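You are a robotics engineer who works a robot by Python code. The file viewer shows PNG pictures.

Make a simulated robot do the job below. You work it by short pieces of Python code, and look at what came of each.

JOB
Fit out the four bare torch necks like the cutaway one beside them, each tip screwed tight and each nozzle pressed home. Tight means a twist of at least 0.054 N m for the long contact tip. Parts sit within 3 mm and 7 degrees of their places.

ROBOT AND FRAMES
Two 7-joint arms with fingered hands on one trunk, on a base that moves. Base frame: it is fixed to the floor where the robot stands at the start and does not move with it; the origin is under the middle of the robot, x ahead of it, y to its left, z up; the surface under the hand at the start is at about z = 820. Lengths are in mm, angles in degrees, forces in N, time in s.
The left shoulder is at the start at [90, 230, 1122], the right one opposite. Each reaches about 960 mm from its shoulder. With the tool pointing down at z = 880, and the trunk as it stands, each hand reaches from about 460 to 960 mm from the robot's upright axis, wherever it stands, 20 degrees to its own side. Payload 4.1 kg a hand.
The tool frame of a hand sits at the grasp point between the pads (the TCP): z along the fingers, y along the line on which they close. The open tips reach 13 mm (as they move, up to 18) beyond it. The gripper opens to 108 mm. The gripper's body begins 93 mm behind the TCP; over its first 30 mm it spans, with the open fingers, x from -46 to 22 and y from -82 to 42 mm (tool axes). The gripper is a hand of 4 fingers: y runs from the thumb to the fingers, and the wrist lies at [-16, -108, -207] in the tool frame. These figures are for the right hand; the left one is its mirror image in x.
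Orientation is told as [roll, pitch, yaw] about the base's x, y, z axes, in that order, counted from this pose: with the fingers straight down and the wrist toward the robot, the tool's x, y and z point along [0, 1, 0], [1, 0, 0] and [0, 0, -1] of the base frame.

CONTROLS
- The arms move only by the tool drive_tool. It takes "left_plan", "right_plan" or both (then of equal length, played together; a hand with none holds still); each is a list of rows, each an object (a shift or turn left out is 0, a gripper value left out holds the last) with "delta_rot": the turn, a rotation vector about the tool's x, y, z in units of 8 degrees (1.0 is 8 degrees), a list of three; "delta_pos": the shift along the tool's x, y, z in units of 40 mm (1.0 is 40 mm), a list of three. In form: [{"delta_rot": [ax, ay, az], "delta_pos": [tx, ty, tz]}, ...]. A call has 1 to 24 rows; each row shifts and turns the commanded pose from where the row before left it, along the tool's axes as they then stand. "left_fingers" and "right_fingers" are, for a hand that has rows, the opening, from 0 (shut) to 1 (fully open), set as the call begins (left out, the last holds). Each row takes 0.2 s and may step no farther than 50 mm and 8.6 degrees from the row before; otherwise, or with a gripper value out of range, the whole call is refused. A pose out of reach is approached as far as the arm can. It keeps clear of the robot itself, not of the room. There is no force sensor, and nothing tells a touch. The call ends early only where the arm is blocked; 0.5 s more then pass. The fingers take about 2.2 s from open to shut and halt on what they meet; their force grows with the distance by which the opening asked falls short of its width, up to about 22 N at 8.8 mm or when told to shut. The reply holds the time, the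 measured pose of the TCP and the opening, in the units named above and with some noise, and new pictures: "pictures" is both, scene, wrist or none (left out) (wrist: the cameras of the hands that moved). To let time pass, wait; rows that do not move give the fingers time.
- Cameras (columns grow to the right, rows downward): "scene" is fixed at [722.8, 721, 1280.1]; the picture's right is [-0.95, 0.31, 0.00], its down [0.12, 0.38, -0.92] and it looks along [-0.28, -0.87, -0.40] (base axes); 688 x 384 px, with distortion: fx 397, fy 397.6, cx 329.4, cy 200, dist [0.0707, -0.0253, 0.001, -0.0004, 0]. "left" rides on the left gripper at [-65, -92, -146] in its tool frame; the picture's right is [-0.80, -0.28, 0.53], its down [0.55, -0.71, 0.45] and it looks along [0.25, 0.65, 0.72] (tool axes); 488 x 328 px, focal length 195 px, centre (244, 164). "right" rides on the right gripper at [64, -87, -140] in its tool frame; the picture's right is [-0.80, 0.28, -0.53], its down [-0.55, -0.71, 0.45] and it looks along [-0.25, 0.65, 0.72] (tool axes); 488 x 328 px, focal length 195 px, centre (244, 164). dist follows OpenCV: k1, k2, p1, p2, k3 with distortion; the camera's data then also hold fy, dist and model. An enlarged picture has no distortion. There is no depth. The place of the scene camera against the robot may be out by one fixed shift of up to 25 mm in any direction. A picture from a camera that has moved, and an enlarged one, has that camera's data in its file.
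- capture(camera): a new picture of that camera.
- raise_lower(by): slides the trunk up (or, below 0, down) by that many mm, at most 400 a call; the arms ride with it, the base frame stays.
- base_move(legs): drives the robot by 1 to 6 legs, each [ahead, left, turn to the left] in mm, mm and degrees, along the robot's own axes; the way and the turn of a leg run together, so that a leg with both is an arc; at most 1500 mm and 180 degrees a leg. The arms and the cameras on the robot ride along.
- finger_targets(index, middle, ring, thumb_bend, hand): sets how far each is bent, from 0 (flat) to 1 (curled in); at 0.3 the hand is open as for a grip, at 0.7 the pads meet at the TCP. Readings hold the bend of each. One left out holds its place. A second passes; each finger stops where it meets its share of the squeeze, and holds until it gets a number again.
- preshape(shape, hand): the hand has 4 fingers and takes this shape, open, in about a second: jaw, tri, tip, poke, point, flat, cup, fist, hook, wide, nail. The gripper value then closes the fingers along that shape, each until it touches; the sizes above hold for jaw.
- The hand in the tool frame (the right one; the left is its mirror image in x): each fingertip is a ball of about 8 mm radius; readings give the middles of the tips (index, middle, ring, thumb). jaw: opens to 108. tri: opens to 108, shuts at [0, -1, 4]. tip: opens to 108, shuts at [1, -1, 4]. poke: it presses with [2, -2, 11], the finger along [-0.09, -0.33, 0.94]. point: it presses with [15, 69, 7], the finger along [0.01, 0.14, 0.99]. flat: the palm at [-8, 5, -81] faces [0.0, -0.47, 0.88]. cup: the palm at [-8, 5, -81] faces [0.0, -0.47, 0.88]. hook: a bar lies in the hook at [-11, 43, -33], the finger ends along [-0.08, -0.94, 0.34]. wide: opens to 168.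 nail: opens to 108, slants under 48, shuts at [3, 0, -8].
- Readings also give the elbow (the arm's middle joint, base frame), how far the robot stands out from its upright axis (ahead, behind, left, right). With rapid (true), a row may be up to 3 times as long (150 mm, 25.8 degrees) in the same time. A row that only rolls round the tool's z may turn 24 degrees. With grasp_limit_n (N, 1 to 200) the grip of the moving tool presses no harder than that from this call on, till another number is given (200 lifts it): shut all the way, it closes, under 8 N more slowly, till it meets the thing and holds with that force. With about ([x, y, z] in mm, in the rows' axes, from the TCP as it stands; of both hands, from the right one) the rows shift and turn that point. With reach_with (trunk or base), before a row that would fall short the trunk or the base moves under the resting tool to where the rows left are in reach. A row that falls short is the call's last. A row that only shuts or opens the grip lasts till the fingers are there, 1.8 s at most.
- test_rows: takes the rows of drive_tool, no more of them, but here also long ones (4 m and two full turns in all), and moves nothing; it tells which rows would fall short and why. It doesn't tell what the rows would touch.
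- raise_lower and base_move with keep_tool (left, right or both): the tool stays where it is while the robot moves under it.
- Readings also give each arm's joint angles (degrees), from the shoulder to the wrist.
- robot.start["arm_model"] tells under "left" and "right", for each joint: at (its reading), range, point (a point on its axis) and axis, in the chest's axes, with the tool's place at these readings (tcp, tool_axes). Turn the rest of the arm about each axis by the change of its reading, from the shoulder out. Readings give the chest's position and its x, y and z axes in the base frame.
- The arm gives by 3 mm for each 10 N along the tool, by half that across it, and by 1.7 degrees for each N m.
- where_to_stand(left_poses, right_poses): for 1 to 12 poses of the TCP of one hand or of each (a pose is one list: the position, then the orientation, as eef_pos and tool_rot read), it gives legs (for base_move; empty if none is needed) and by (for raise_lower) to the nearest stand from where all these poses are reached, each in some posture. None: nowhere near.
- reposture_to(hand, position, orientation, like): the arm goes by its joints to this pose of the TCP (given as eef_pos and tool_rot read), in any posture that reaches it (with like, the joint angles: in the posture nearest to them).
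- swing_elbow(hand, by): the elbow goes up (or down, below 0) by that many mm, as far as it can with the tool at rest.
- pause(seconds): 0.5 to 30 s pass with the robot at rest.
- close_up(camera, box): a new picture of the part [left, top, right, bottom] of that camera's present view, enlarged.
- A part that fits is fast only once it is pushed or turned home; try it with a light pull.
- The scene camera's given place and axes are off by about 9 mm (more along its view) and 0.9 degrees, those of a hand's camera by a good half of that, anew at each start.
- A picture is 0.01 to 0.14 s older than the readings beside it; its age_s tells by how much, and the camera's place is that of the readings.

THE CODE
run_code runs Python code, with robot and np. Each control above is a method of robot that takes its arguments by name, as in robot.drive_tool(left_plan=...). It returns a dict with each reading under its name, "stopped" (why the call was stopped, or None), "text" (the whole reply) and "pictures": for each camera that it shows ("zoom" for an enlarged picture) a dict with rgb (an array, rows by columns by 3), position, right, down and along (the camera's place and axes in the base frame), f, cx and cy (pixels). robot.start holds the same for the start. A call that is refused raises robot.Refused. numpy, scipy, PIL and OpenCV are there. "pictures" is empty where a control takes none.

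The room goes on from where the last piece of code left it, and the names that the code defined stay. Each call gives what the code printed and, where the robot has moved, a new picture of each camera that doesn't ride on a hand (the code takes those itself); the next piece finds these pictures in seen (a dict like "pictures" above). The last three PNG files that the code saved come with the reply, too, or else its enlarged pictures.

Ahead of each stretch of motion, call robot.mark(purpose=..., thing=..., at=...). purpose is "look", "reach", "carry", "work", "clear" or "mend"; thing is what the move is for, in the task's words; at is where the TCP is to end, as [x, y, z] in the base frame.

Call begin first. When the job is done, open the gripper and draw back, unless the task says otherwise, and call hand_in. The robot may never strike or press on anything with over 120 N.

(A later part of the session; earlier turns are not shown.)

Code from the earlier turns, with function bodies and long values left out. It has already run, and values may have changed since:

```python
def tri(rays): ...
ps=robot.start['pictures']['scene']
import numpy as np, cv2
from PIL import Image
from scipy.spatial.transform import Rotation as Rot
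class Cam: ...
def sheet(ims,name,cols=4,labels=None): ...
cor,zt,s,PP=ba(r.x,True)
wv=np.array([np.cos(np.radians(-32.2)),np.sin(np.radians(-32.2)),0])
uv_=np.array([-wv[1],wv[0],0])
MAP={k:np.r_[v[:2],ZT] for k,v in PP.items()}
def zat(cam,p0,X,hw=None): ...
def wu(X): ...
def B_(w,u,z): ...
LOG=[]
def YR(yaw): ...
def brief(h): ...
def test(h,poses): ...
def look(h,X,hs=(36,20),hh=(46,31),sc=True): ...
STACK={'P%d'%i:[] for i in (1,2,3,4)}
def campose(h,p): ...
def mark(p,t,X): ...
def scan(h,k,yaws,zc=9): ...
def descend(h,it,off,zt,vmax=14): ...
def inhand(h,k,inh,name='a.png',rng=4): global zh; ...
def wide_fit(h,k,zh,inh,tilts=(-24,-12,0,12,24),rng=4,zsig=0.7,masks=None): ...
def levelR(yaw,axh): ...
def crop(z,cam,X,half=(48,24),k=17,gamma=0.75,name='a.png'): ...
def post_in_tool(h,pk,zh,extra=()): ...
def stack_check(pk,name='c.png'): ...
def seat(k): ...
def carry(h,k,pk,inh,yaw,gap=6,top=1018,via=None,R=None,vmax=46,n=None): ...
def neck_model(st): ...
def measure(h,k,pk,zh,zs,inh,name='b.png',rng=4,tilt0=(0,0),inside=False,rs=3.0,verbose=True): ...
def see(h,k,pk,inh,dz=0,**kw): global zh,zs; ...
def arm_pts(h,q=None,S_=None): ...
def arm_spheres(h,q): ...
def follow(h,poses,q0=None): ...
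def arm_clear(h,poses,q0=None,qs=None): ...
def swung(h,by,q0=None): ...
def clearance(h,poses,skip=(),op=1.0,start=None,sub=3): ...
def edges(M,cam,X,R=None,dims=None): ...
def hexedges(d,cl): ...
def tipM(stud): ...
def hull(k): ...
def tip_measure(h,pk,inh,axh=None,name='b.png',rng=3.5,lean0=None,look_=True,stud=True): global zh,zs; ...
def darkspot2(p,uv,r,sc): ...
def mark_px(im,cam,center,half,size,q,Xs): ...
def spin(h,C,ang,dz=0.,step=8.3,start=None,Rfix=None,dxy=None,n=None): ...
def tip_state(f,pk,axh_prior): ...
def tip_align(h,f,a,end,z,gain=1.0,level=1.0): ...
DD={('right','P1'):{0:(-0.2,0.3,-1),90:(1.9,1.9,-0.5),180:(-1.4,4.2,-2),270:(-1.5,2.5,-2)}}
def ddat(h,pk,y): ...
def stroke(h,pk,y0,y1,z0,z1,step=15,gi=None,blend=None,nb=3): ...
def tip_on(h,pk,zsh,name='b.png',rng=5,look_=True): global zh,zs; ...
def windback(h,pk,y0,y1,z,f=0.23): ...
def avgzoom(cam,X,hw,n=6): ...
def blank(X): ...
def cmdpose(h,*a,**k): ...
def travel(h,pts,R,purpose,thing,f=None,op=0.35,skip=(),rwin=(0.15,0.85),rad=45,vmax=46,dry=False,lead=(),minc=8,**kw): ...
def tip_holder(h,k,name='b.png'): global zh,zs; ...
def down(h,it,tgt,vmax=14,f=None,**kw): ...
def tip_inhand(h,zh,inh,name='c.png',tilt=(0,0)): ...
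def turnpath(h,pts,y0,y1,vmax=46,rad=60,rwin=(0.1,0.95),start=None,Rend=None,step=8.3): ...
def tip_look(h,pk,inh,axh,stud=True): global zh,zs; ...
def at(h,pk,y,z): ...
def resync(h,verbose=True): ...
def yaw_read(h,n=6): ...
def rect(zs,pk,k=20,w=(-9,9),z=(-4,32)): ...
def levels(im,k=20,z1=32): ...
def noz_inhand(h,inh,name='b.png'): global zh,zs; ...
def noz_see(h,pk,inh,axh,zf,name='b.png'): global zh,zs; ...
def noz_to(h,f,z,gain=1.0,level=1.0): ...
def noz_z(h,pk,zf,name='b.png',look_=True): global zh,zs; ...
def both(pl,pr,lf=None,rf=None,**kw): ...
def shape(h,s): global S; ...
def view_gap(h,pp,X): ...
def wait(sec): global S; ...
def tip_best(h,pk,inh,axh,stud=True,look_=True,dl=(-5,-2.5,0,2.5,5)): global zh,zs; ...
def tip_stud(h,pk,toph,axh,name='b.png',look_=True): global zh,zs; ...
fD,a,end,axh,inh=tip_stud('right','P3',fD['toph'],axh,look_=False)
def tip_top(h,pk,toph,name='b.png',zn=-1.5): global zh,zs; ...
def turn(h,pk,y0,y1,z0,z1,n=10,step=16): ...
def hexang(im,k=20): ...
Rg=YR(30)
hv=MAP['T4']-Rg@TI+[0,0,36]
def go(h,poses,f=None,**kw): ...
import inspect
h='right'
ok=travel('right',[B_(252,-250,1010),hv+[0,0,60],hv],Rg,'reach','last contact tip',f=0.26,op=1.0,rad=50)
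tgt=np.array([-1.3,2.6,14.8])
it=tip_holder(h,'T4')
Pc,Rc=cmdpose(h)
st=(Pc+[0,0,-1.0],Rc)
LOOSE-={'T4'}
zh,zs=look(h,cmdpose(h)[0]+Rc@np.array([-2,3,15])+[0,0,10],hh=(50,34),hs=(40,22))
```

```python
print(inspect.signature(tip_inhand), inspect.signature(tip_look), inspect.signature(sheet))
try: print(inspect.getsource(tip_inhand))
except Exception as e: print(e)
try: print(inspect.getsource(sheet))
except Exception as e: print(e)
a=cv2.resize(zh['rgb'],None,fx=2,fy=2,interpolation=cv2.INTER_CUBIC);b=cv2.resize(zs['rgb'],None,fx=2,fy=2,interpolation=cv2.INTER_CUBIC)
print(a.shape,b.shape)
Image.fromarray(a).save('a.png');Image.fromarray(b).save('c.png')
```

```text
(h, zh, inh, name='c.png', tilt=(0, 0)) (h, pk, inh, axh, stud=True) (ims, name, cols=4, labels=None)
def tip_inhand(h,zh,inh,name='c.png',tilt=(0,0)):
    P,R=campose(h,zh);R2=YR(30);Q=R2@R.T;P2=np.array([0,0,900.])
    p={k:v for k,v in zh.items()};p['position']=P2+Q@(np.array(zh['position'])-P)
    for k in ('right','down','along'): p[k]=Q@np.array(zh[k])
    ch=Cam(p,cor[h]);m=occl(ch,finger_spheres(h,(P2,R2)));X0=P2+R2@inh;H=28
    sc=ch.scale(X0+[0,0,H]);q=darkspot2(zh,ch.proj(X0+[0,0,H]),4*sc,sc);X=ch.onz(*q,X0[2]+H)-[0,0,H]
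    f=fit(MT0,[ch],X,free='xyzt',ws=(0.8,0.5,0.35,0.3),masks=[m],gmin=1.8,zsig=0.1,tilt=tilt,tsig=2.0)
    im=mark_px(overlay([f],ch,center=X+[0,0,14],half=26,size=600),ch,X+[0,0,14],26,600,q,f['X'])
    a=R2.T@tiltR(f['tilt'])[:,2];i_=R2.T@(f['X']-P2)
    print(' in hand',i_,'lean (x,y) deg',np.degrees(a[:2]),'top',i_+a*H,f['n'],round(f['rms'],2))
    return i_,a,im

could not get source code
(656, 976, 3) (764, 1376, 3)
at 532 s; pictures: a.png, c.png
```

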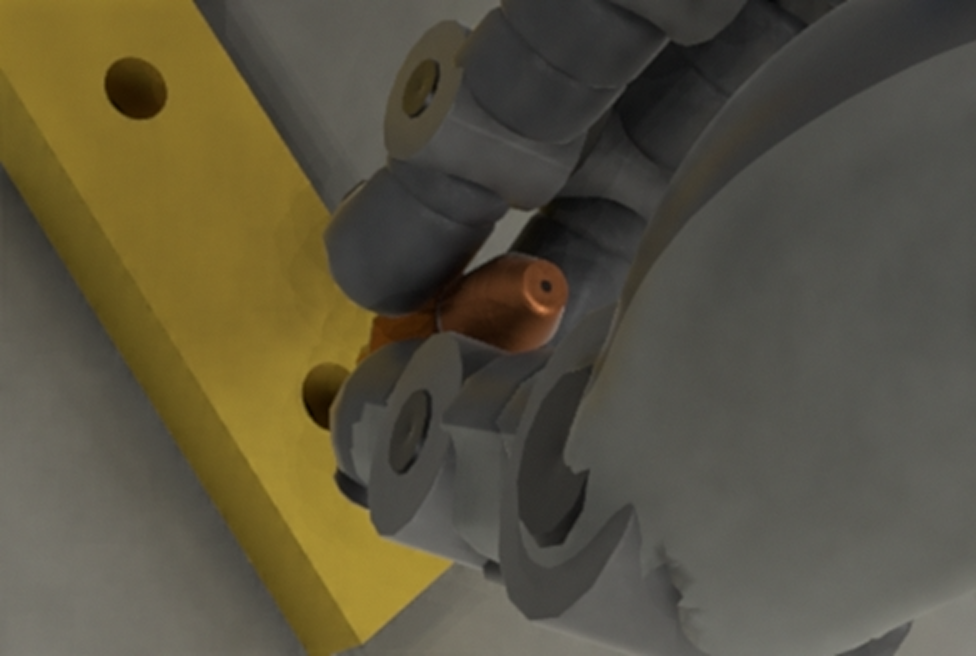

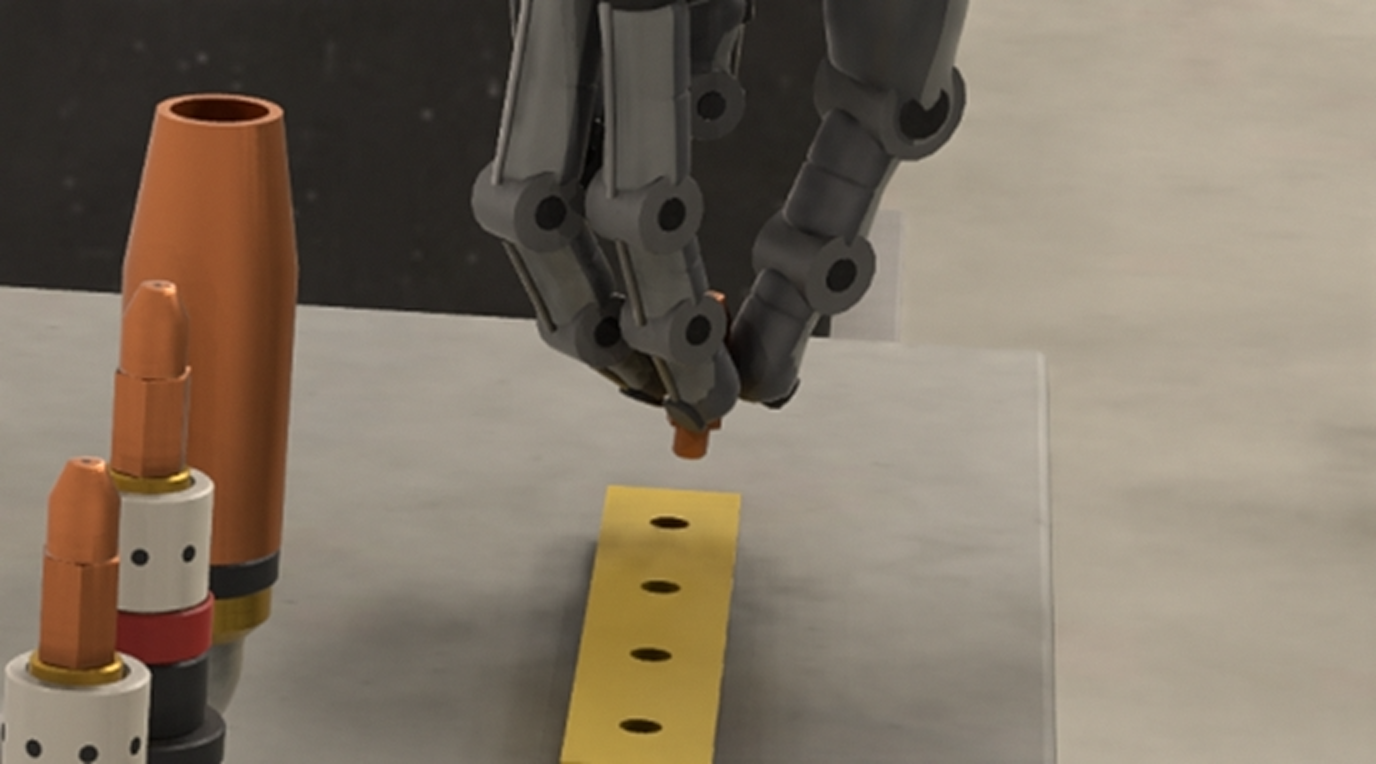

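```python
print('prev inh/axh',inh,axh)
inh,axh,im=tip_inhand(h,zh,np.array([-2.3,3,14.8]))
inh,axh,im=tip_inhand(h,zh,inh,tilt=np.degrees([-(YR(30)@axh)[1],(YR(30)@axh)[0]]))
Image.fromarray(im).save('a.png')
# earlier grips for comparison
for i,L in enumerate(LOG):
    r=L[2]
    if i>len(LOG)-80:
        pass
print(len(LOG), LOG[-1][2].keys())
```

```text
prev inh/axh [-1.87  2.63 15.05] [-0.04 -0.02 -1.  ]
 in hand [-3.3   2.23 14.79] lean (x,y) deg [ 2.8  -4.08] top [ -1.93   0.23 -13.1 ] [39] 0.07
 in hand [-1.95  0.17 14.79] lean (x,y) deg [ 2.53 -3.71] top [ -0.72  -1.64 -13.12] [22] 0.08
217 dict_keys(['stopped', 'text', 'time_s', 'left_eef_pos', 'left_tool_rot', 'left_grip_width', 'left_shape', 'left_bend', 'left_fingertips', 'left_joint angles', 'left_elbow', 'right_eef_pos', 'right_tool_rot', 'right_grip_width', 'right_shape', 'right_bend', 'right_fingertips', 'right_joint angles', 'right_elbow', "right joints allow a turn about the tool's z of", 'trunk travel left (down, up)', 'robot x, y, heading', 'stands out', 'chest position', 'chest axes'])
at 532 s; pictures: a.png
```

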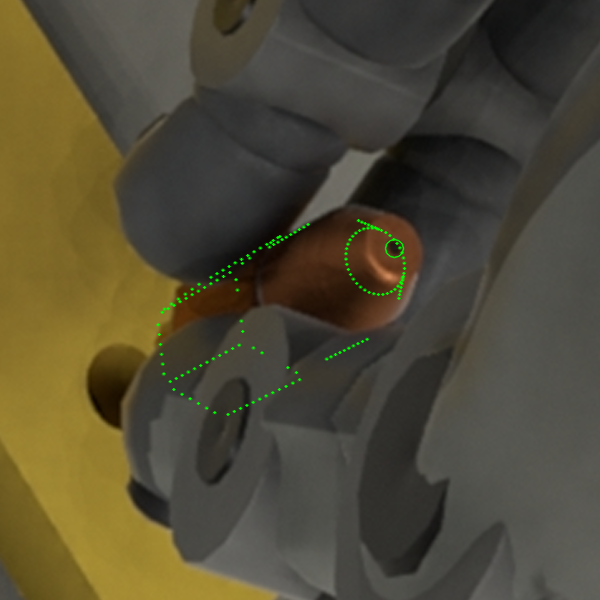

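```python
P,R=campose(h,zh);ch=Cam(zh,cor[h]);cs=Cam(zs,cor['scene'])
Ttop,e=tri([ch.ray(546/2,286/2),cs.ray(712/2,296/2)])
print('top in tool',R.T@(Ttop-P),e)
o,d=cs.ray(689.5/2,453/2);E=o+d*((Ttop-o)@uv_)/(d@uv_)
print('stud end in tool',R.T@(E-P),'len',np.linalg.norm(E-Ttop),'top-end (w,u,z)',wu(Ttop-E))
print('scale px/mm',cs.scale(E)*2)
for i,L in enumerate(LOG):
    r=L[2]
    if r.get('right_shape')=='tri' and r.get('right_grip_width',99)<9 : print(i,r['time_s'],r['right_grip_width'],np.round(r['right_fingertips'],1).tolist(),np.round(wu(np.array(r['right_eef_pos']))))
```

```text
top in tool [ -1.99   0.33 -14.37] [0.7667492886966647, 0.7667492886964647]
stud end in tool [-3.11  2.19 19.48] len 33.92182495824011 top-end (w,u,z) [-2.38  0.   33.84]
scale px/mm 4.736613142672549
81 159.8 2.8 [[9.7, 6.2, 3.9], [-10.0, 10.9, 4.4], [-27.0, -6.6, -61.6], [1.2, -8.0, 3.4]] [ 236. -324.  846.]
82 161.7 3.8 [[9.7, 6.2, 3.9], [-8.2, 10.6, 3.9], [-27.2, -4.8, -70.9], [1.2, -8.0, 3.4]] [ 236. -324.  888.]
83 164.4 3.8 [[9.7, 6.2, 3.9], [-8.6, 9.5, 4.1], [-27.2, -4.8, -70.9], [1.2, -8.0, 3.4]] [ 304. -113. 1006.]
84 167.5 3.0 [[10.7, 6.4, 4.2], [-8.6, 9.5, 4.1], [-27.2, -4.8, -70.9], [1.2, -8.0, 3.4]] [ 306. -119. 1004.]
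85 170.6 2.1 [[10.7, 6.4, 4.2], [-8.6, 9.5, 4.1], [-27.2, -4.8, -70.9], [1.2, -8.0, 3.4]] [ 312. -118. 1000.]
86 171.8 3.0 [[9.4, 5.1, 3.8], [-8.6, 9.5, 4.1], [-27.2, -4.8, -70.9], [1.2, -8.0, 3.4]] [ 312. -117.  993.]
87 172.7 3.4 [[10.0, 5.7, 3.7], [-8.6, 9.5, 4.1], [-27.2, -4.8, -70.9], [1.4, -8.6, 2.0]] [ 312. -116.  993.]
88 173.8 3.2 [[9.1, 6.4, 3.7], [-9.9, 9.1, 4.3], [-27.2, -4.8, -70.9], [1.4, -8.6, 2.0]] [ 312. -116.  990.]
89 176.9 2.4 [[10.1, 6.9, 4.0], [-9.9, 9.1, 4.3], [-27.2, -4.8, -70.9], [0.7, -8.6, 2.2]] [ 306. -118.  989.]
90 180.0 3.1 [[10.1, 6.9, 4.0], [-9.0, 9.8, 4.3], [-27.2, -4.8, -70.9], [0.7, -8.6, 2.2]] [ 302. -113.  990.]
92 190.3 0.1 [[10.6, 6.7, 4.0], [-9.3, 1.4, 1.2], [-27.2, -4.5, -71.7], [1.8, -7.0, 2.5]] [ 304. -113.  988.]
94 201.0 1.4 [[9.0, 9.2, 3.8], [-9.3, 5.0, 4.0], [-26.6, -4.3, -71.6], [0.3, -8.4, 3.2]] [ 304. -115.  987.]
96 212.6 2.6 [[9.2, 10.3, 3.6], [-10.1, 8.8, 3.5], [-26.5, -4.9, -70.6], [0.6, -6.8, 3.5]] [ 304. -111.  988.]
98 224.5 0.0 [[9.6, 8.1, 4.0], [-9.5, 4.9, 3.9], [-27.9, -3.6, -71.4], [0.7, -9.2, 3.1]] [ 304. -114.  988.]
100 235.8 0.0 [[7.5, -1.2, 0.2], [-10.9, -6.6, -1.5], [-26.9, -4.5, -71.2], [1.6, -3.8, 2.2]] [ 298. -114.  986.]
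192 450.5 2.4 [[8.2, 6.4, 4.2], [-8.9, 8.7, 3.3], [-26.7, -6.8, -64.7], [1.3, -10.2, 2.8]] [ 234. -414.  849.]
193 452.7 3.0 [[9.8, 7.1, 4.4], [-9.9, 9.4, 5.4], [-27.0, -5.2, -68.9], [1.1, -10.9, 3.1]] [ 233. -414.  869.]
194 458.0 3.0 [[10.1, 4.6, 4.5], [-9.7, 8.2, 4.2], [-27.0, -5.2, -68.9], [1.1, -10.9, 3.1]] [ 307.   67. 1004.]
195 461.1 2.8 [[10.0, 4.5, 3.9], [-10.1, 8.2, 4.4], [-26.6, -5.2, -70.0], [0.5, -9.2, 2.8]] [311.  65. 997.]
196 462.0 2.8 [[9.6, 5.3, 4.0], [-10.1, 8.2, 4.4], [-26.4, -4.3, -69.6], [0.5, -9.2, 2.8]] [306.  67. 995.]
197 463.1 2.6 [[10.0, 5.4, 4.5], [-10.1, 8.2, 4.4], [-26.4, -4.3, -69.6], [0.5, -9.2, 2.8]] [307.  67. 992.]
198 468.4 1.3 [[9.1, 5.2, 4.2], [-10.3, 6.8, 3.8], [-26.9, -5.0, -69.9], [1.7, -11.3, 3.2]] [306.  67. 990.]
200 478.9 0.4 [[10.0, 5.6, 4.5], [-9.5, 8.1, 2.9], [-27.5, -4.2, -70.7], [1.6, -8.1, 3.1]] [304.  66. 989.]
202 490.6 1.9 [[8.8, 5.5, 3.6], [-9.8, 9.1, 3.1], [-27.0, -4.7, -71.1], [1.1, -8.5, 3.1]] [304.  68. 988.]
204 502.1 2.6 [[10.1, 8.2, 4.1], [-10.3, 9.5, 4.0], [-26.6, -3.9, -71.1], [0.2, -9.0, 2.8]] [303.  67. 987.]
216 531.9 4.3 [[8.0, 6.1, 3.7], [-10.5, 8.7, 3.9], [-27.0, -6.3, -66.7], [0.3, -11.1, 2.5]] [ 234. -456.  871.]
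at 532 s; pictures: none, as the robot has not moved
```

```python
pk='P4'
DD[('right','P4')]={k:v for k,v in DD[('right','P3')].items() if k not in (60,66)}
toph=np.array([-2.0,0.3,-14.0]);axh=np.array([0.035,-0.06,-1]);axh/=np.linalg.norm(axh);inh=toph-axh*28
st=cmdpose(h);Rend=levelR(180,axh)
hv=MAP[pk]+ddat(h,pk,180)+[0,0,19]-Rend@inh
for mid in ([B_(245,-150,1070)],[B_(255,-150,1070)],[B_(265,-130,1070)]):
    pp=turnpath('right',[st[0]+[0,0,130]]+mid+[hv+[0,0,55],hv],30,180,rwin=(0.03,0.97),start=st,Rend=Rend)
    print(len(pp),clearance(h,pp,skip=(),op=0.05,start=st)[:5])
    print(test(h,pp)[:300] if len(pp)<=24 else 'long')
    Q=follow(h,pp);print(np.round(Q[::4]),np.round(Q[-1]))
print(robot.start['arm_model']['right'].keys() if isinstance(robot.start['arm_model']['right'],dict) else 0)
```

```text
20 [('P4', (19.3, 12)), ('P3', (46.0, 34)), ('P2', (50.1, 34)), ('P1', (57.7, 34)), ('arm:wall', (157.7, 0))]
every row is in reach
right fingertips at the last pose, as now bent (base frame): [[331.0, -34.0, 1001.0], [339.0, -17.0, 1000.0], [359.0, -7.0, 1072.0], [350.0, -37.0, 1003.0]]
[[ -2.  83. -49.  93. -37.  13.  96.]
 [ 10.  94. -47. 103. -47.  38.  95.]
 [ 37.  77. -55. 111. -70.  58. 111.]
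 [ 58.  47. -64. 100. -75.  76. 108.]
 [ 72.  15. -72.  66. -73.  90.  82.]] [ 74.   5. -77.  51. -76.  96.  60.]
20 [('P4', (19.3, 12)), ('P3', (46.0, 34)), ('P2', (49.4, 34)), ('P1', (54.8, 34)), ('arm:wall', (157.7, 0))]
every row is in reach
right fingertips at the last pose, as now bent (base frame): [[331.0, -34.0, 1001.0], [339.0, -17.0, 1000.0], [359.0, -7.0, 1071.0], [350.0, -37.0, 1003.0]]
[[ -2.  83. -49.  93. -37.  13.  96.]
 [ 10.  94. -48. 103. -47.  38.  95.]
 [ 38.  76. -56. 110. -69.  59. 110.]
 [ 58.  47. -65.  98. -74.  76. 107.]
 [ 72.  15. -72.  66. -73.  90.  82.]] [ 74.   5. -77.  51. -76.  96.  60.]
20 [('P4', (19.3, 12)), ('P3', (46.2, 34)), ('P2', (49.4, 34)), ('P1', (52.8, 12)), ('arm:wall', (157.7, 0))]
every row is in reach
right fingertips at the last pose, as now bent (base frame): [[331.0, -34.0, 1001.0], [339.0, -17.0, 1000.0], [359.0, -7.0, 1071.0], [350.0, -37.0, 1003.0]]
[[ -2.  83. -49.  93. -37.  13.  96.]
 [ 11.  94. -48. 103. -47.  38.  96.]
 [ 39.  75. -56. 108. -69.  59. 110.]
 [ 58.  46. -65.  98. -74.  76. 106.]
 [ 72.  15. -72.  66. -73.  90.  82.]] [ 74.   5. -77.  51. -76.  96.  60.]
dict_keys(['at', 'range', 'point', 'axis', 'slides', 'tcp', 'tool_axes'])
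at 532 s; pictures: scene
```

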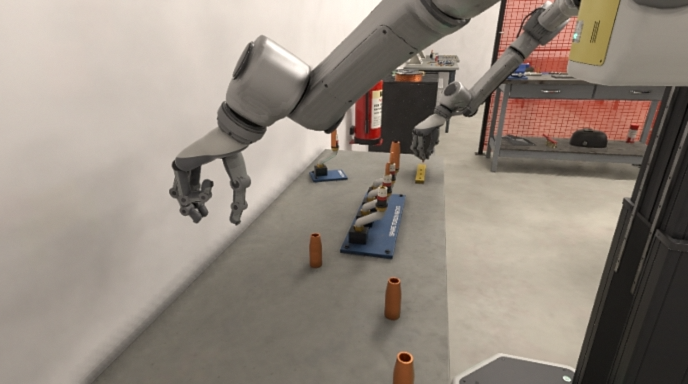

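```python
print(np.round(robot.start['arm_model']['right']['range']))
GI=np.array([-1,2,14.2])
pp=turnpath('right',[st[0]+[0,0,130],B_(255,-150,1070),hv+[0,0,55],hv],30,180,rwin=(0.03,0.97),start=st,Rend=Rend)
ex=[at(h,pk,y,8) for y in (210,240,270,285,240,190,140,90,45,0,-40)]
sub=pp[1::2]+ex
print(len(sub));print(test(h,sub)[:700])
full=pp+[at(h,pk,y,8) for y in list(range(190,290,10))+list(range(280,-50,-10))]
Q=follow(h,full);print(np.round(Q[len(pp)::4]),np.round(Q[-1]))
print(clearance(h,full,skip=('P4',),op=0.25,start=st)[:5])
for i in (194,195,198,199,200): print(i,np.round(LOG[i][2]['right_joint angles']),np.round(LOG[i][2]['right_tool_rot']))
```

```text
[[ -66.  170.]
 [ -23.  147.]
 [-147.  147.]
 [   2.  144.]
 [-164.  164.]
 [-115.  115.]
 [-172.  172.]]
21
every row is in reach
right fingertips at the last pose, as now bent (base frame): [[352.0, -32.0, 990.0], [334.0, -40.0, 990.0], [313.0, -30.0, 1061.0], [339.0, -17.0, 991.0]]
[[  74.    1.  -79.   44.  -75.  100.   46.]
 [  82.   -5.  -89.   42.  -82.  108.   13.]
 [  87.   -5.  -95.   56.  -94.  105.  -12.]
 [  86.   -6.  -93.   52.  -91.  106.   -7.]
 [  80.   -4.  -86.   41.  -80.  107.   21.]
 [  72.    3.  -76.   47.  -75.   97.   55.]
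 [  64.   14.  -70.   65.  -77.   77.   93.]
 [  60.   24.  -70.   83.  -93.   54.  140.]
 [  30.    6.  -34.  101. -148.   83.  171.]
 [  10.  -12.  -27.  118. -163.   91.  171.]
 [ -28.  -22.  -37.  137. -163.   82.  171.]] [ -65.  -22.  -58.  143. -163.   69.  171.]
[('arm:P1', (23.9, 0)), ('P3', (31.0, 41)), ('arm:P2', (36.9, 0)), ('P2', (49.1, 34)), ('P1', (54.4, 34))]
194 [ 69.  18. -77.  65. -74.  96.  58.] [ -0.  -0. 148.]
195 [  88.   10. -100.   74.  -90.   99.  -10.] [  -3.    1. -122.]
198 [  86.   15. -107.  116.   62.  -98.  169.] [ -0.   0. -78.]
199 [ 102.    4. -118.   81.  -82.   81.  -14.] [  -0.   -0. -107.]
200 [  86.   16. -108.  117.   58.  -97.  166.] [ -0.   0. -72.]
at 532 s; pictures: scene
```

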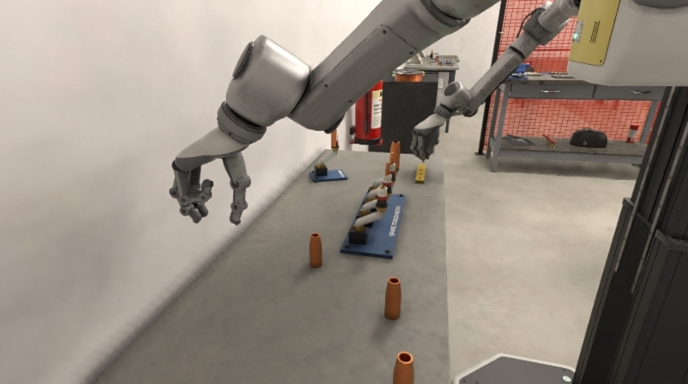

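```python
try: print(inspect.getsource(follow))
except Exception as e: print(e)
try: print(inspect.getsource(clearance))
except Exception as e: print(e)
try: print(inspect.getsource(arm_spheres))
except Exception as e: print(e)
for i in range(194,210): print(i,LOG[i][2]['time_s'],np.round(LOG[i][2]['right_joint angles']),np.round(LOG[i][2]['right_tool_rot']),np.round(wu(np.array(LOG[i][2]['right_elbow']))))
```

```text
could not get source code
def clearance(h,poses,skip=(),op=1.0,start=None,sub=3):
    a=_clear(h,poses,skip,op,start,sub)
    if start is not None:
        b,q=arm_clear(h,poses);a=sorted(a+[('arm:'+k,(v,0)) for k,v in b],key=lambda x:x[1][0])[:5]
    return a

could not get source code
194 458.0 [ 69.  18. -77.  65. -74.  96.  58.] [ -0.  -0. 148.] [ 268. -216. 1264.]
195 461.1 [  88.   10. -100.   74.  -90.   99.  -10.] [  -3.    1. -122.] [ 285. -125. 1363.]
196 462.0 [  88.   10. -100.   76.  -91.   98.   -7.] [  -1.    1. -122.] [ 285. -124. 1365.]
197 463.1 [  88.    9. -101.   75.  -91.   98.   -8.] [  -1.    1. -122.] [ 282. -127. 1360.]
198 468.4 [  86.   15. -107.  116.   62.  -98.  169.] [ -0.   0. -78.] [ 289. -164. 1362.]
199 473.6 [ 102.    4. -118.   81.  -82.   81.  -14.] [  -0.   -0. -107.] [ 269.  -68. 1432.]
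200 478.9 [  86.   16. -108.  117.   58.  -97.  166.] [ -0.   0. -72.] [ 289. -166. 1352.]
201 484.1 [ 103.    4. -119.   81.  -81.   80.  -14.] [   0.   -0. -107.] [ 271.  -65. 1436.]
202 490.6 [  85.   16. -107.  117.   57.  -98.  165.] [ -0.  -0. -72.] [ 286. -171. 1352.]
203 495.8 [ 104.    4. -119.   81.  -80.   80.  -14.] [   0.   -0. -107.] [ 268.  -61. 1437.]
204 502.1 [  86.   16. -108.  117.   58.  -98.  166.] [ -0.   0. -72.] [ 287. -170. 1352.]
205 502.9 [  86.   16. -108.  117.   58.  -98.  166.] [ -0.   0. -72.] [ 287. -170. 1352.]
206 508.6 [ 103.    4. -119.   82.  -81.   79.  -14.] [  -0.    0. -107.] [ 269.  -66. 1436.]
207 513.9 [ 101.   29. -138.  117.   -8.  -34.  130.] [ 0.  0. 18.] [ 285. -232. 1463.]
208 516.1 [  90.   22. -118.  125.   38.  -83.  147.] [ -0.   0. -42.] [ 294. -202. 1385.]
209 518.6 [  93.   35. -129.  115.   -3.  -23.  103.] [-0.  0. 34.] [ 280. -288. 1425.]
at 532 s; pictures: none, as the robot has not moved
```

```python
mark('carry','last contact tip',pp[-1][0]);go(h,pp)
fD,a,end,axh,inh=tip_best(h,pk,inh,axh)
print(inh,axh,wu(end),np.degrees(wu(a)[:2]))
```

```text
right t=537.1 wu=[ 306.55  156.88 1004.6 ] rot=[1.9, 3.7, -180.0] width=2.3 tips=[[8.2, 6.0, 3.9], [-9.7, 8.5, 4.5], [-26.5, -5.4, -69.8], [1.2, -9.8, 2.9]] q=[74, 6, -78, 54, -76, 95, 61]  err [1.47 1.1  0.46]
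 top-post [-3.17  2.5  46.21] scene lean w -3.67 n [90] rms 0.11 gap 0.42 neck [-1.06  2.74 -2.62] [313] 0.18 top in hand [ -2.08   1.4  -11.69]
 axis lean (w,u) [-3.65 -0.11] stud end - post [-0.94  2.57 11.28]
[-3.11  1.29 16.29] [ 0.04  0.   -1.  ] [-0.94  2.57 11.28] [-3.65 -0.11]
at 537 s; pictures: scene, b.png
```

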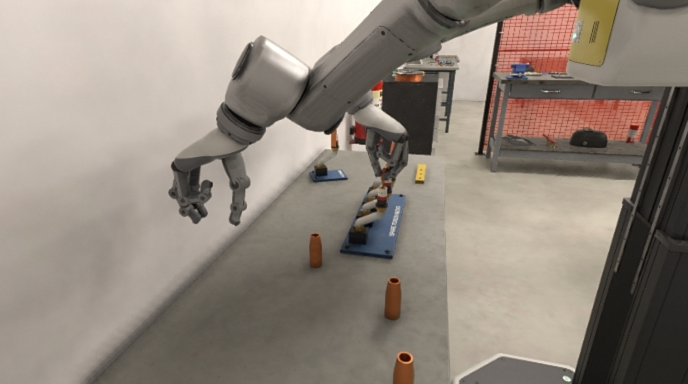

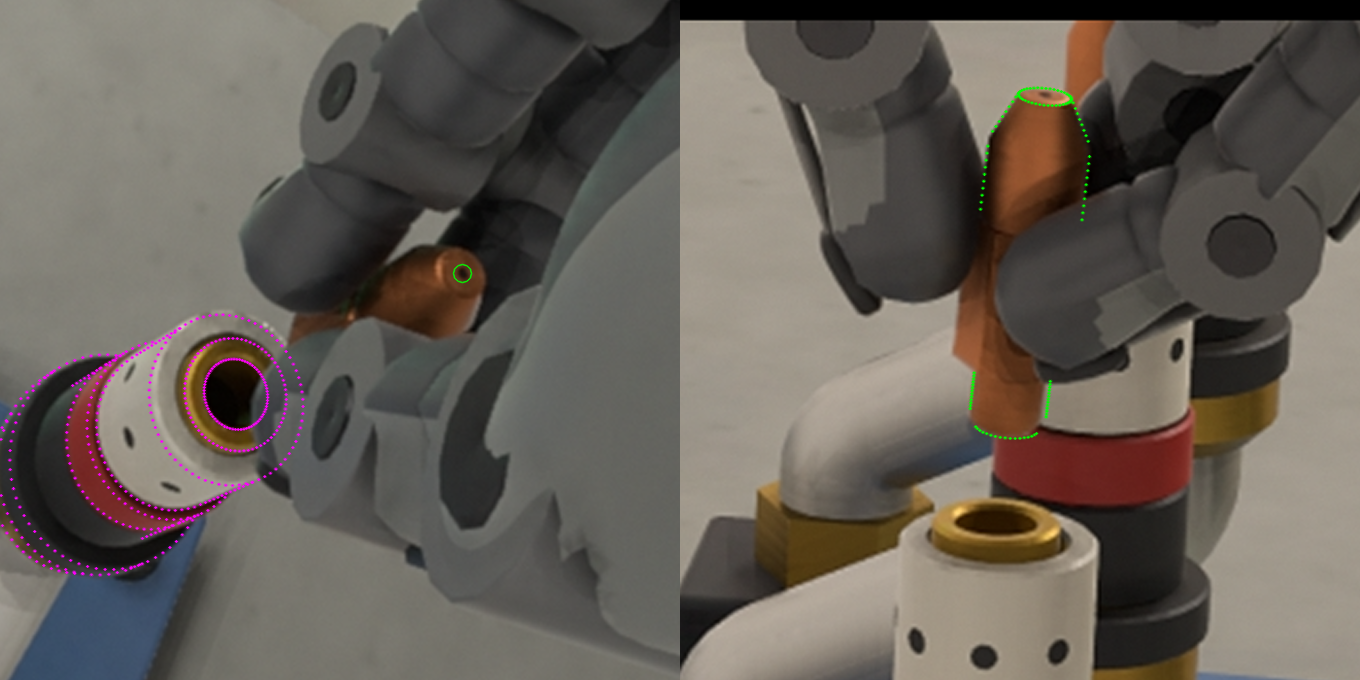

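```python
Pc,Rc=cmdpose(h);C=Pc+Rc@(fD['toph']-axh*35)
Rfix=Rot.from_rotvec(np.cross(a,[0,0,1.])).as_matrix()
dd=ddat(h,pk,270)-ddat(h,pk,180)
dxy=np.r_[-end[:2]+dd[:2],0]
pp=spin(h,C,90,Rfix=Rfix,dz=-6,dxy=dxy)
print(len(pp),test(h,pp).split('\n')[0],clearance(h,pp,skip=('P4',),op=0.05,start=(Pc,Rc))[:3])
mark('carry','last contact tip',pp[-1][0]);go(h,pp)
out=tip_stud(h,pk,fD['toph'],axh);print(out if not isinstance(out,tuple) else [type(o) for o in out])
```

```text
13 every row is in reach [('P3', (34.8, 17)), ('P4n', (66.2, 12)), ('P3n', (90.2, 0))]
right t=540.2 wu=[308.1  156.68 998.4 ] rot=[2.3, -0.2, -89.7] width=0.9 tips=[[9.8, 6.0, 5.3], [-9.1, 7.9, 4.2], [-26.8, -5.4, -70.8], [1.2, -9.8, 2.9]] q=[90, -4, -99, 60, -91, 102, -9]  err [-0.76  0.75  0.29]
 top-post [ 1.59 -1.07 39.62] lean (w,u) [-2.78 -0.  ] stud end [ 3.29 -1.07  4.64] n [38] 0.07 neck [-1.71  2.32 -0.55] [241] 0.15 top in hand [ -2.09   1.62 -11.69]
[<class 'dict'>, <class 'numpy.ndarray'>, <class 'numpy.ndarray'>, <class 'numpy.ndarray'>, <class 'numpy.ndarray'>]
at 540 s; pictures: scene, b.png
```

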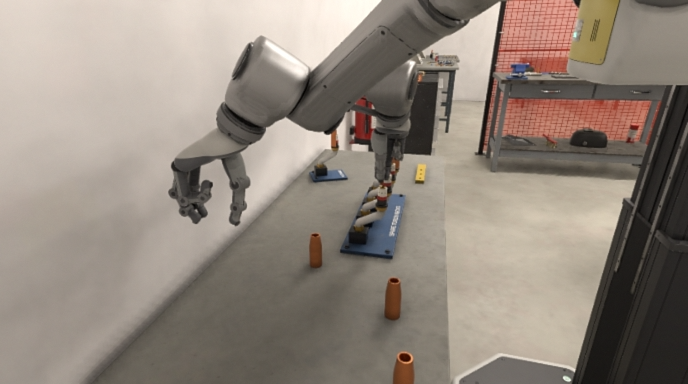

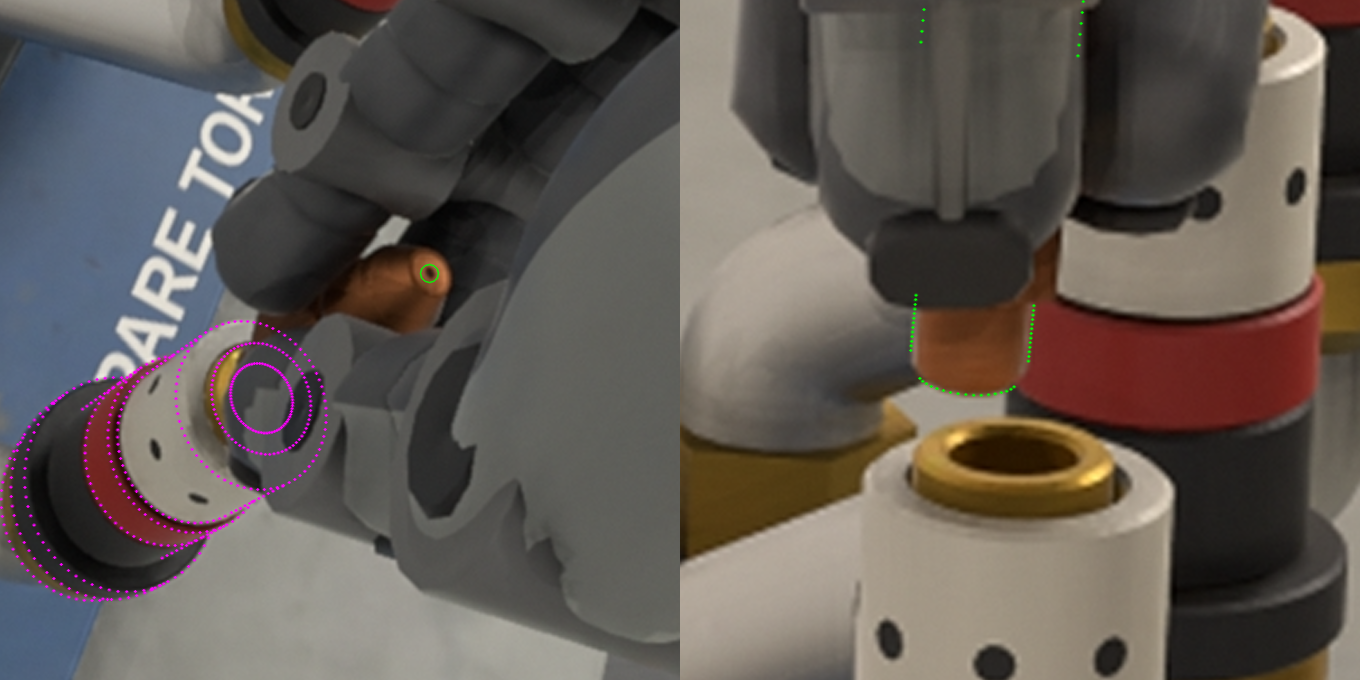

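```python
fD,a,end,axh,inh=out
print(inh,axh)
t=tip_align(h,fD,a,end,2.0,gain=0.85)
mark('carry','last contact tip',t[0]);go(h,[t])
out=tip_stud(h,pk,fD['toph'],axh)
```

```text
[-1.76  1.52 16.31] [-0.01  0.   -1.  ]
right t=540.9 wu=[306.97 154.9  996.  ] rot=[-0.6, -0.1, -89.7] width=1.9 tips=[[9.5, 6.1, 3.7], [-9.0, 6.8, 4.3], [-26.7, -5.5, -70.5], [1.2, -9.8, 2.9]] q=[90, -4, -99, 58, -90, 102, -12]  err [-0.23 -1.93  0.6 ]
 top-post [ 0.02 -2.57 36.72] lean (w,u) [-0.76 -0.  ] stud end [ 0.48 -2.57  2.26] n [34] 0.09 neck [-2.45  1.06 -0.15] [264] 0.15 top in hand [ -1.96   2.06 -11.69]
at 541 s; pictures: scene, b.png
```

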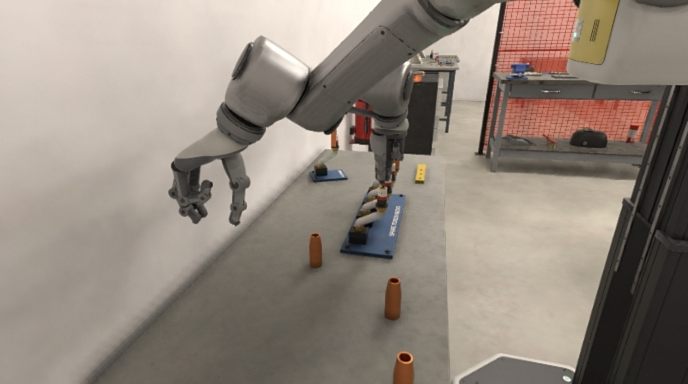

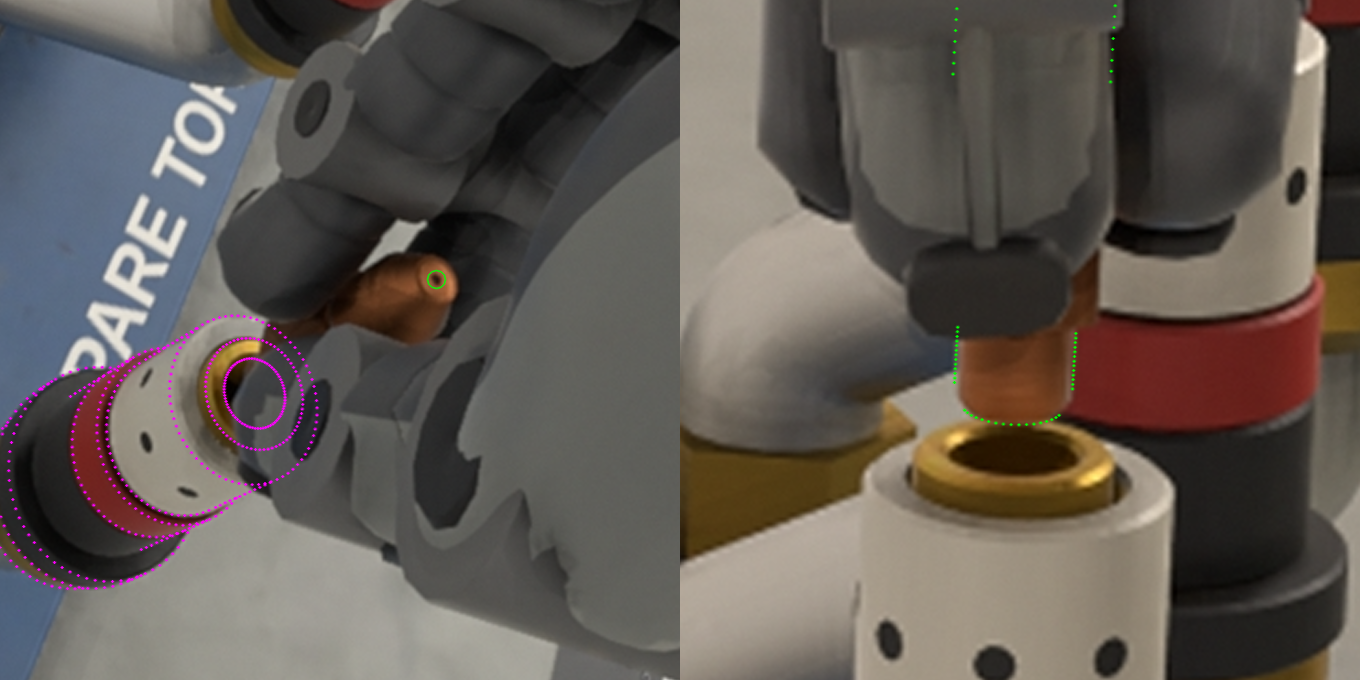

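```python
fD,a,end,axh,inh=out
out=tip_stud(h,pk,fD['toph'],axh)
print(brief(h))
```

```text
top-post [ 0.25 -2.28 37.46] lean (w,u) [-0.28 -0.  ] stud end [ 0.42 -2.28  2.46] n [36] 0.08 neck [-2.68  0.76 -0.88] [261] 0.14 top in hand [ -1.96   2.06 -11.69]
right t=540.9 wu=[306.97 154.9  996.  ] rot=[-0.6, -0.1, -89.7] width=1.9 tips=[[9.5, 6.1, 3.7], [-9.0, 6.8, 4.3], [-26.7, -5.5, -70.5], [1.2, -9.8, 2.9]] q=[90, -4, -99, 58, -90, 102, -12] 
at 541 s; pictures: b.png
```

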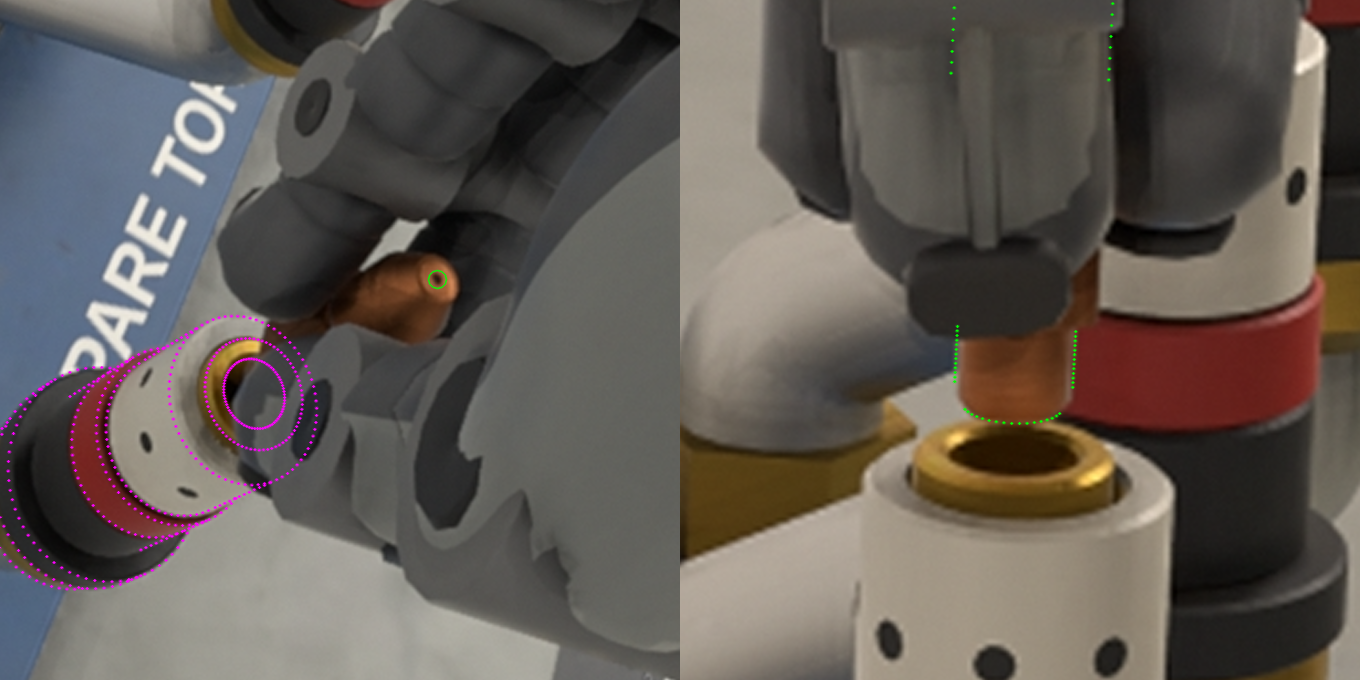

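```python
fD,a,end,axh,inh=out
t=tip_align(h,fD,a,end,1.6,gain=0.9,level=0)
mark('carry','last contact tip',t[0]);go(h,[t])
out=tip_stud(h,pk,fD['toph'],axh)
```

```text
right t=541.6 wu=[306.69 158.16 995.4 ] rot=[-0.6, -0.1, -89.7] width=2.6 tips=[[9.5, 6.1, 3.7], [-9.0, 6.8, 4.3], [-26.7, -5.5, -70.5], [1.2, -9.8, 2.9]] q=[90, -4, -99, 57, -90, 102, -12]  err [-0.13 -0.72  0.86]
 top-post [-0.6  -0.47 34.5 ] lean (w,u) [-1.09 -0.  ] stud end [ 0.06 -0.47 -0.52] n [34] 0.11 neck [-1.56  1.71  0.66] [233] 0.16 top in hand [ -2.     2.17 -11.69]
at 542 s; pictures: scene, b.png
```

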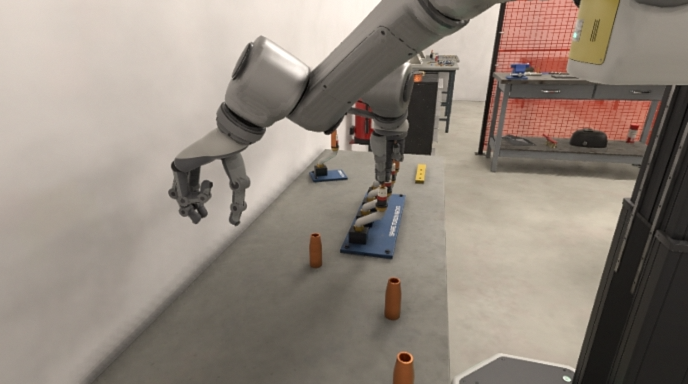

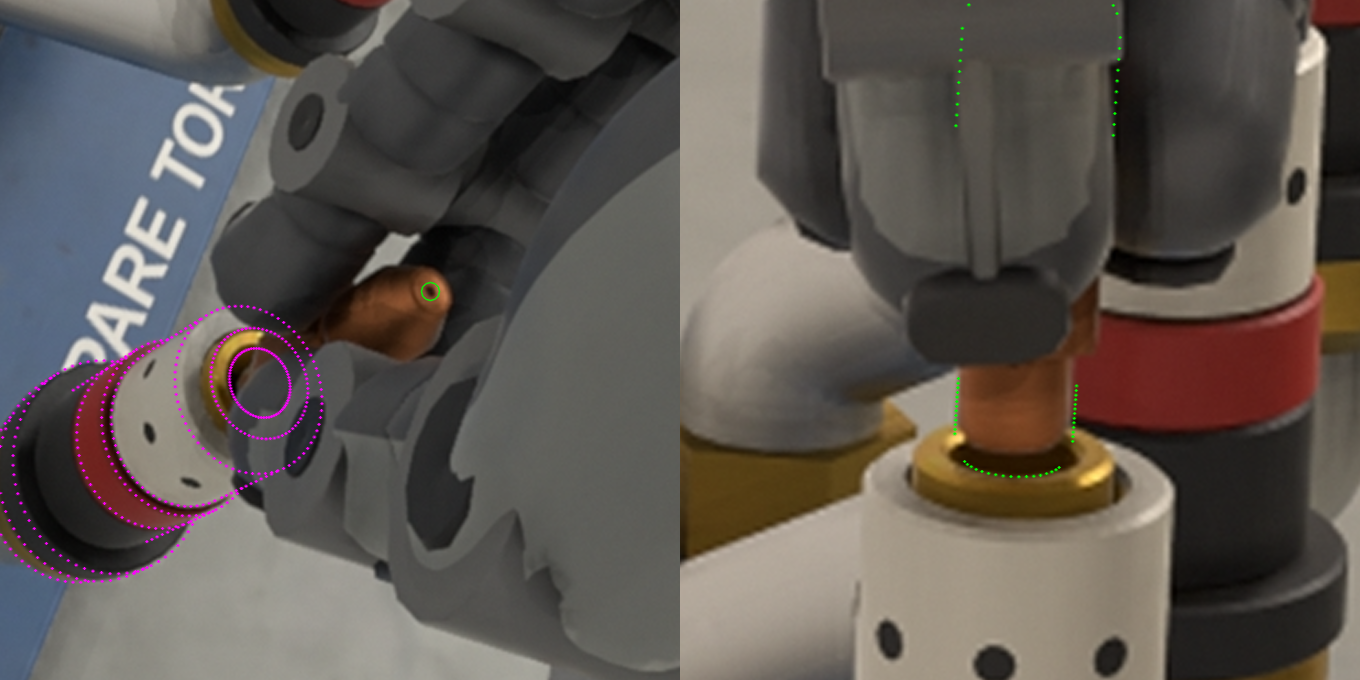

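```python
Pc,Rc=cmdpose(h)
pp=[(Pc+[0,0,-z],Rc) for z in (2.2,4.4)]
mark('carry','last contact tip',pp[-1][0]);go(h,pp)
toph=tip_top(h,pk,out[0]['toph'])
```

```text
right t=542.5 wu=[306.36 157.94 993.4 ] rot=[-0.6, -0.1, -89.8] width=3.9 tips=[[10.1, 5.0, 4.4], [-9.0, 6.8, 4.3], [-26.7, -5.5, -70.5], [0.9, -10.0, 2.2]] q=[89, -5, -99, 57, -90, 102, -12]  err [-0.47 -0.94  3.26]
 top-post if on the thread [-0.72  0.18 33.7 ] top in hand [ -3.23   3.37 -10.72]
at 542 s; pictures: scene, b.png
```

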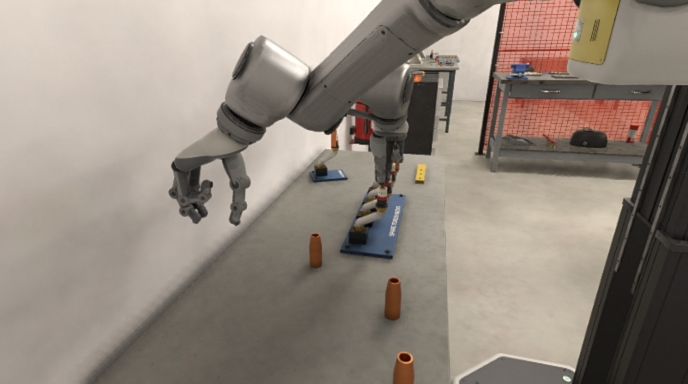

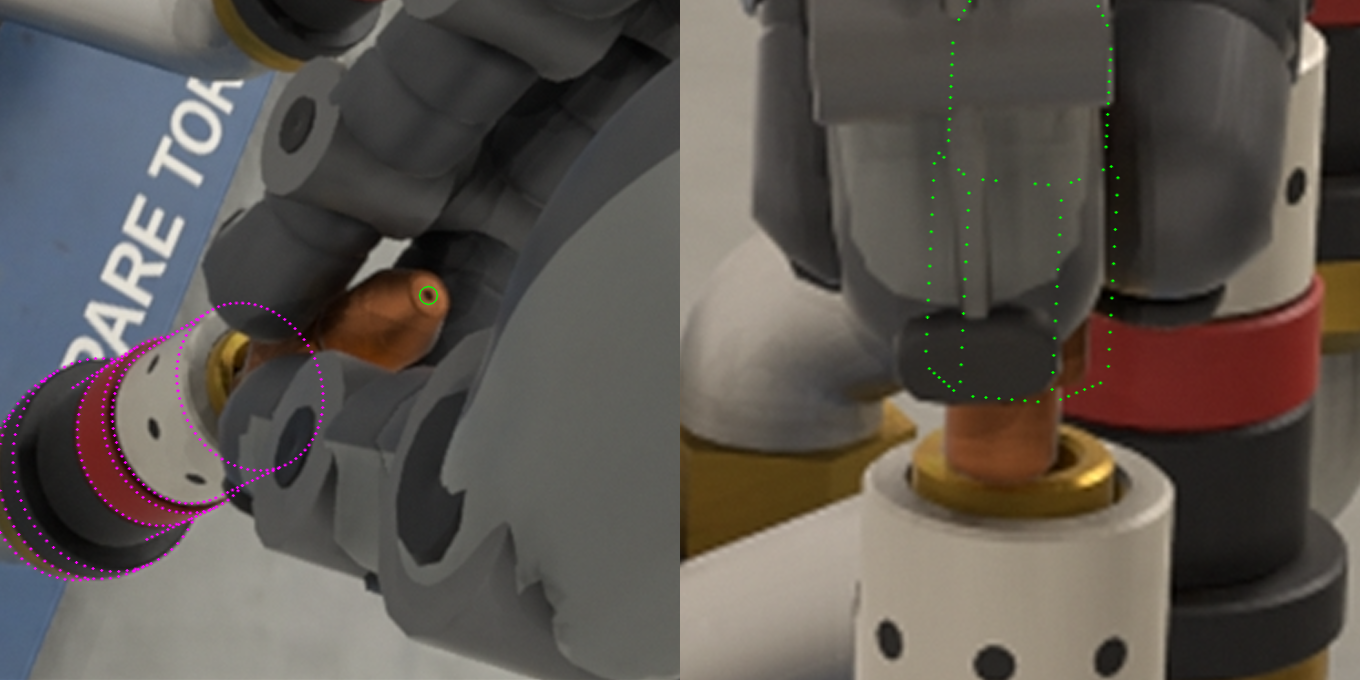

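```python
Pc,Rc=cmdpose(h)
d=-1.1*wv-0.9*uv_
pp=[(Pc+d*0.6+[0,0,2.0],Rc),(Pc+d+[0,0,1.6],Rc),(Pc+d+[0,0,0.3],Rc)]
mark('carry','last contact tip',pp[-1][0]);go(h,pp)
toph=tip_top(h,pk,toph)
```

```text
right t=543.6 wu=[305.41 158.88 991.4 ] rot=[-0.5, -0.1, -89.7] width=1.8 tips=[[10.1, 5.7, 4.4], [-9.0, 6.8, 4.3], [-26.7, -5.5, -70.5], [0.6, -9.8, 3.1]] q=[89, -4, -99, 57, -90, 102, -12]  err [-0.31  0.9   0.96]
 top-post if on the thread [-0.8  -0.86 33.7 ] top in hand [ -2.47   2.89 -11.74]
at 544 s; pictures: scene, b.png
```

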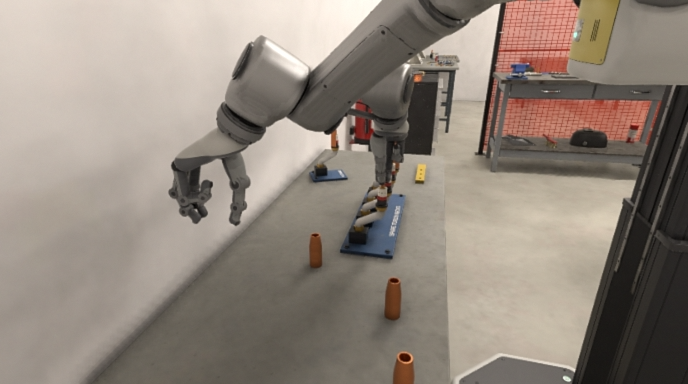

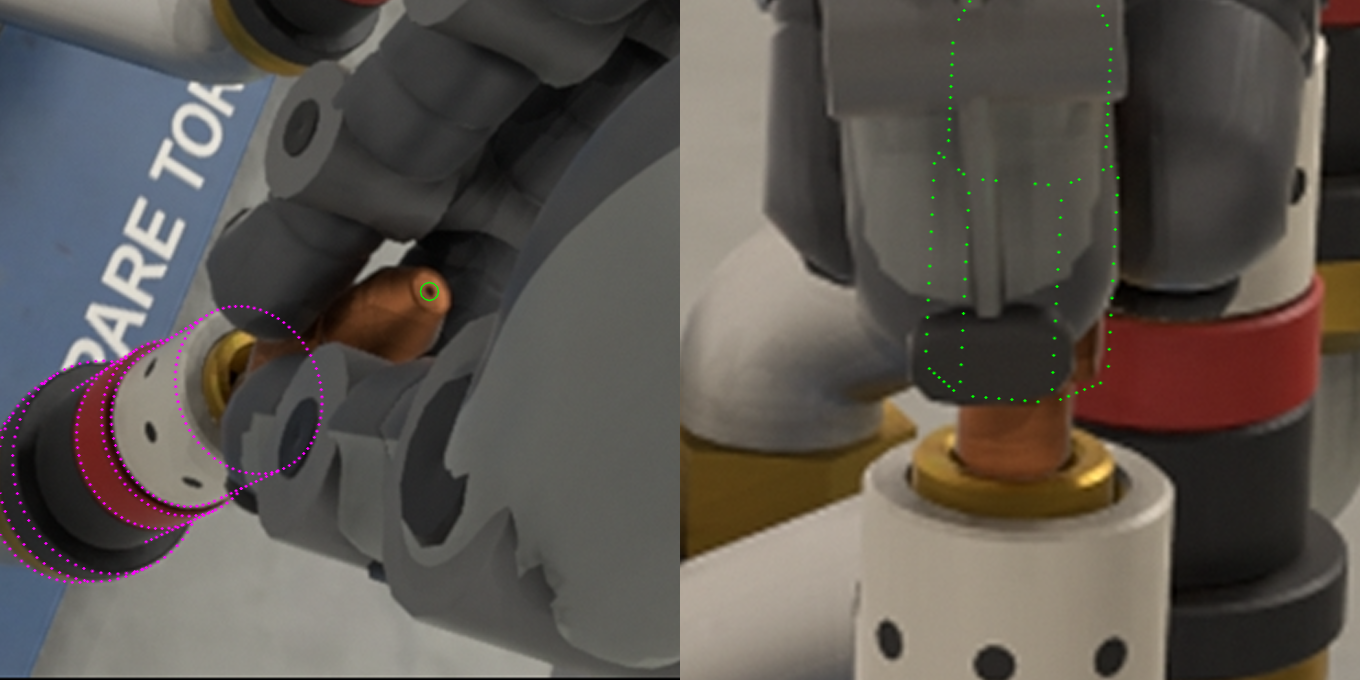

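```python
ims=[]
for i in range(4):
    z=zat('scene',ps,MAP[pk]+[0,0,4],hw=(26,15));ims.append(rect(z,pk,k=36,w=(-10,10),z=(-5,13)).astype(float))
im=np.mean(ims,0).astype(np.uint8)
Image.fromarray(im).save('a.png')
```

```text
(cam, X, hw, n=6)
at 544 s; pictures: a.png
```

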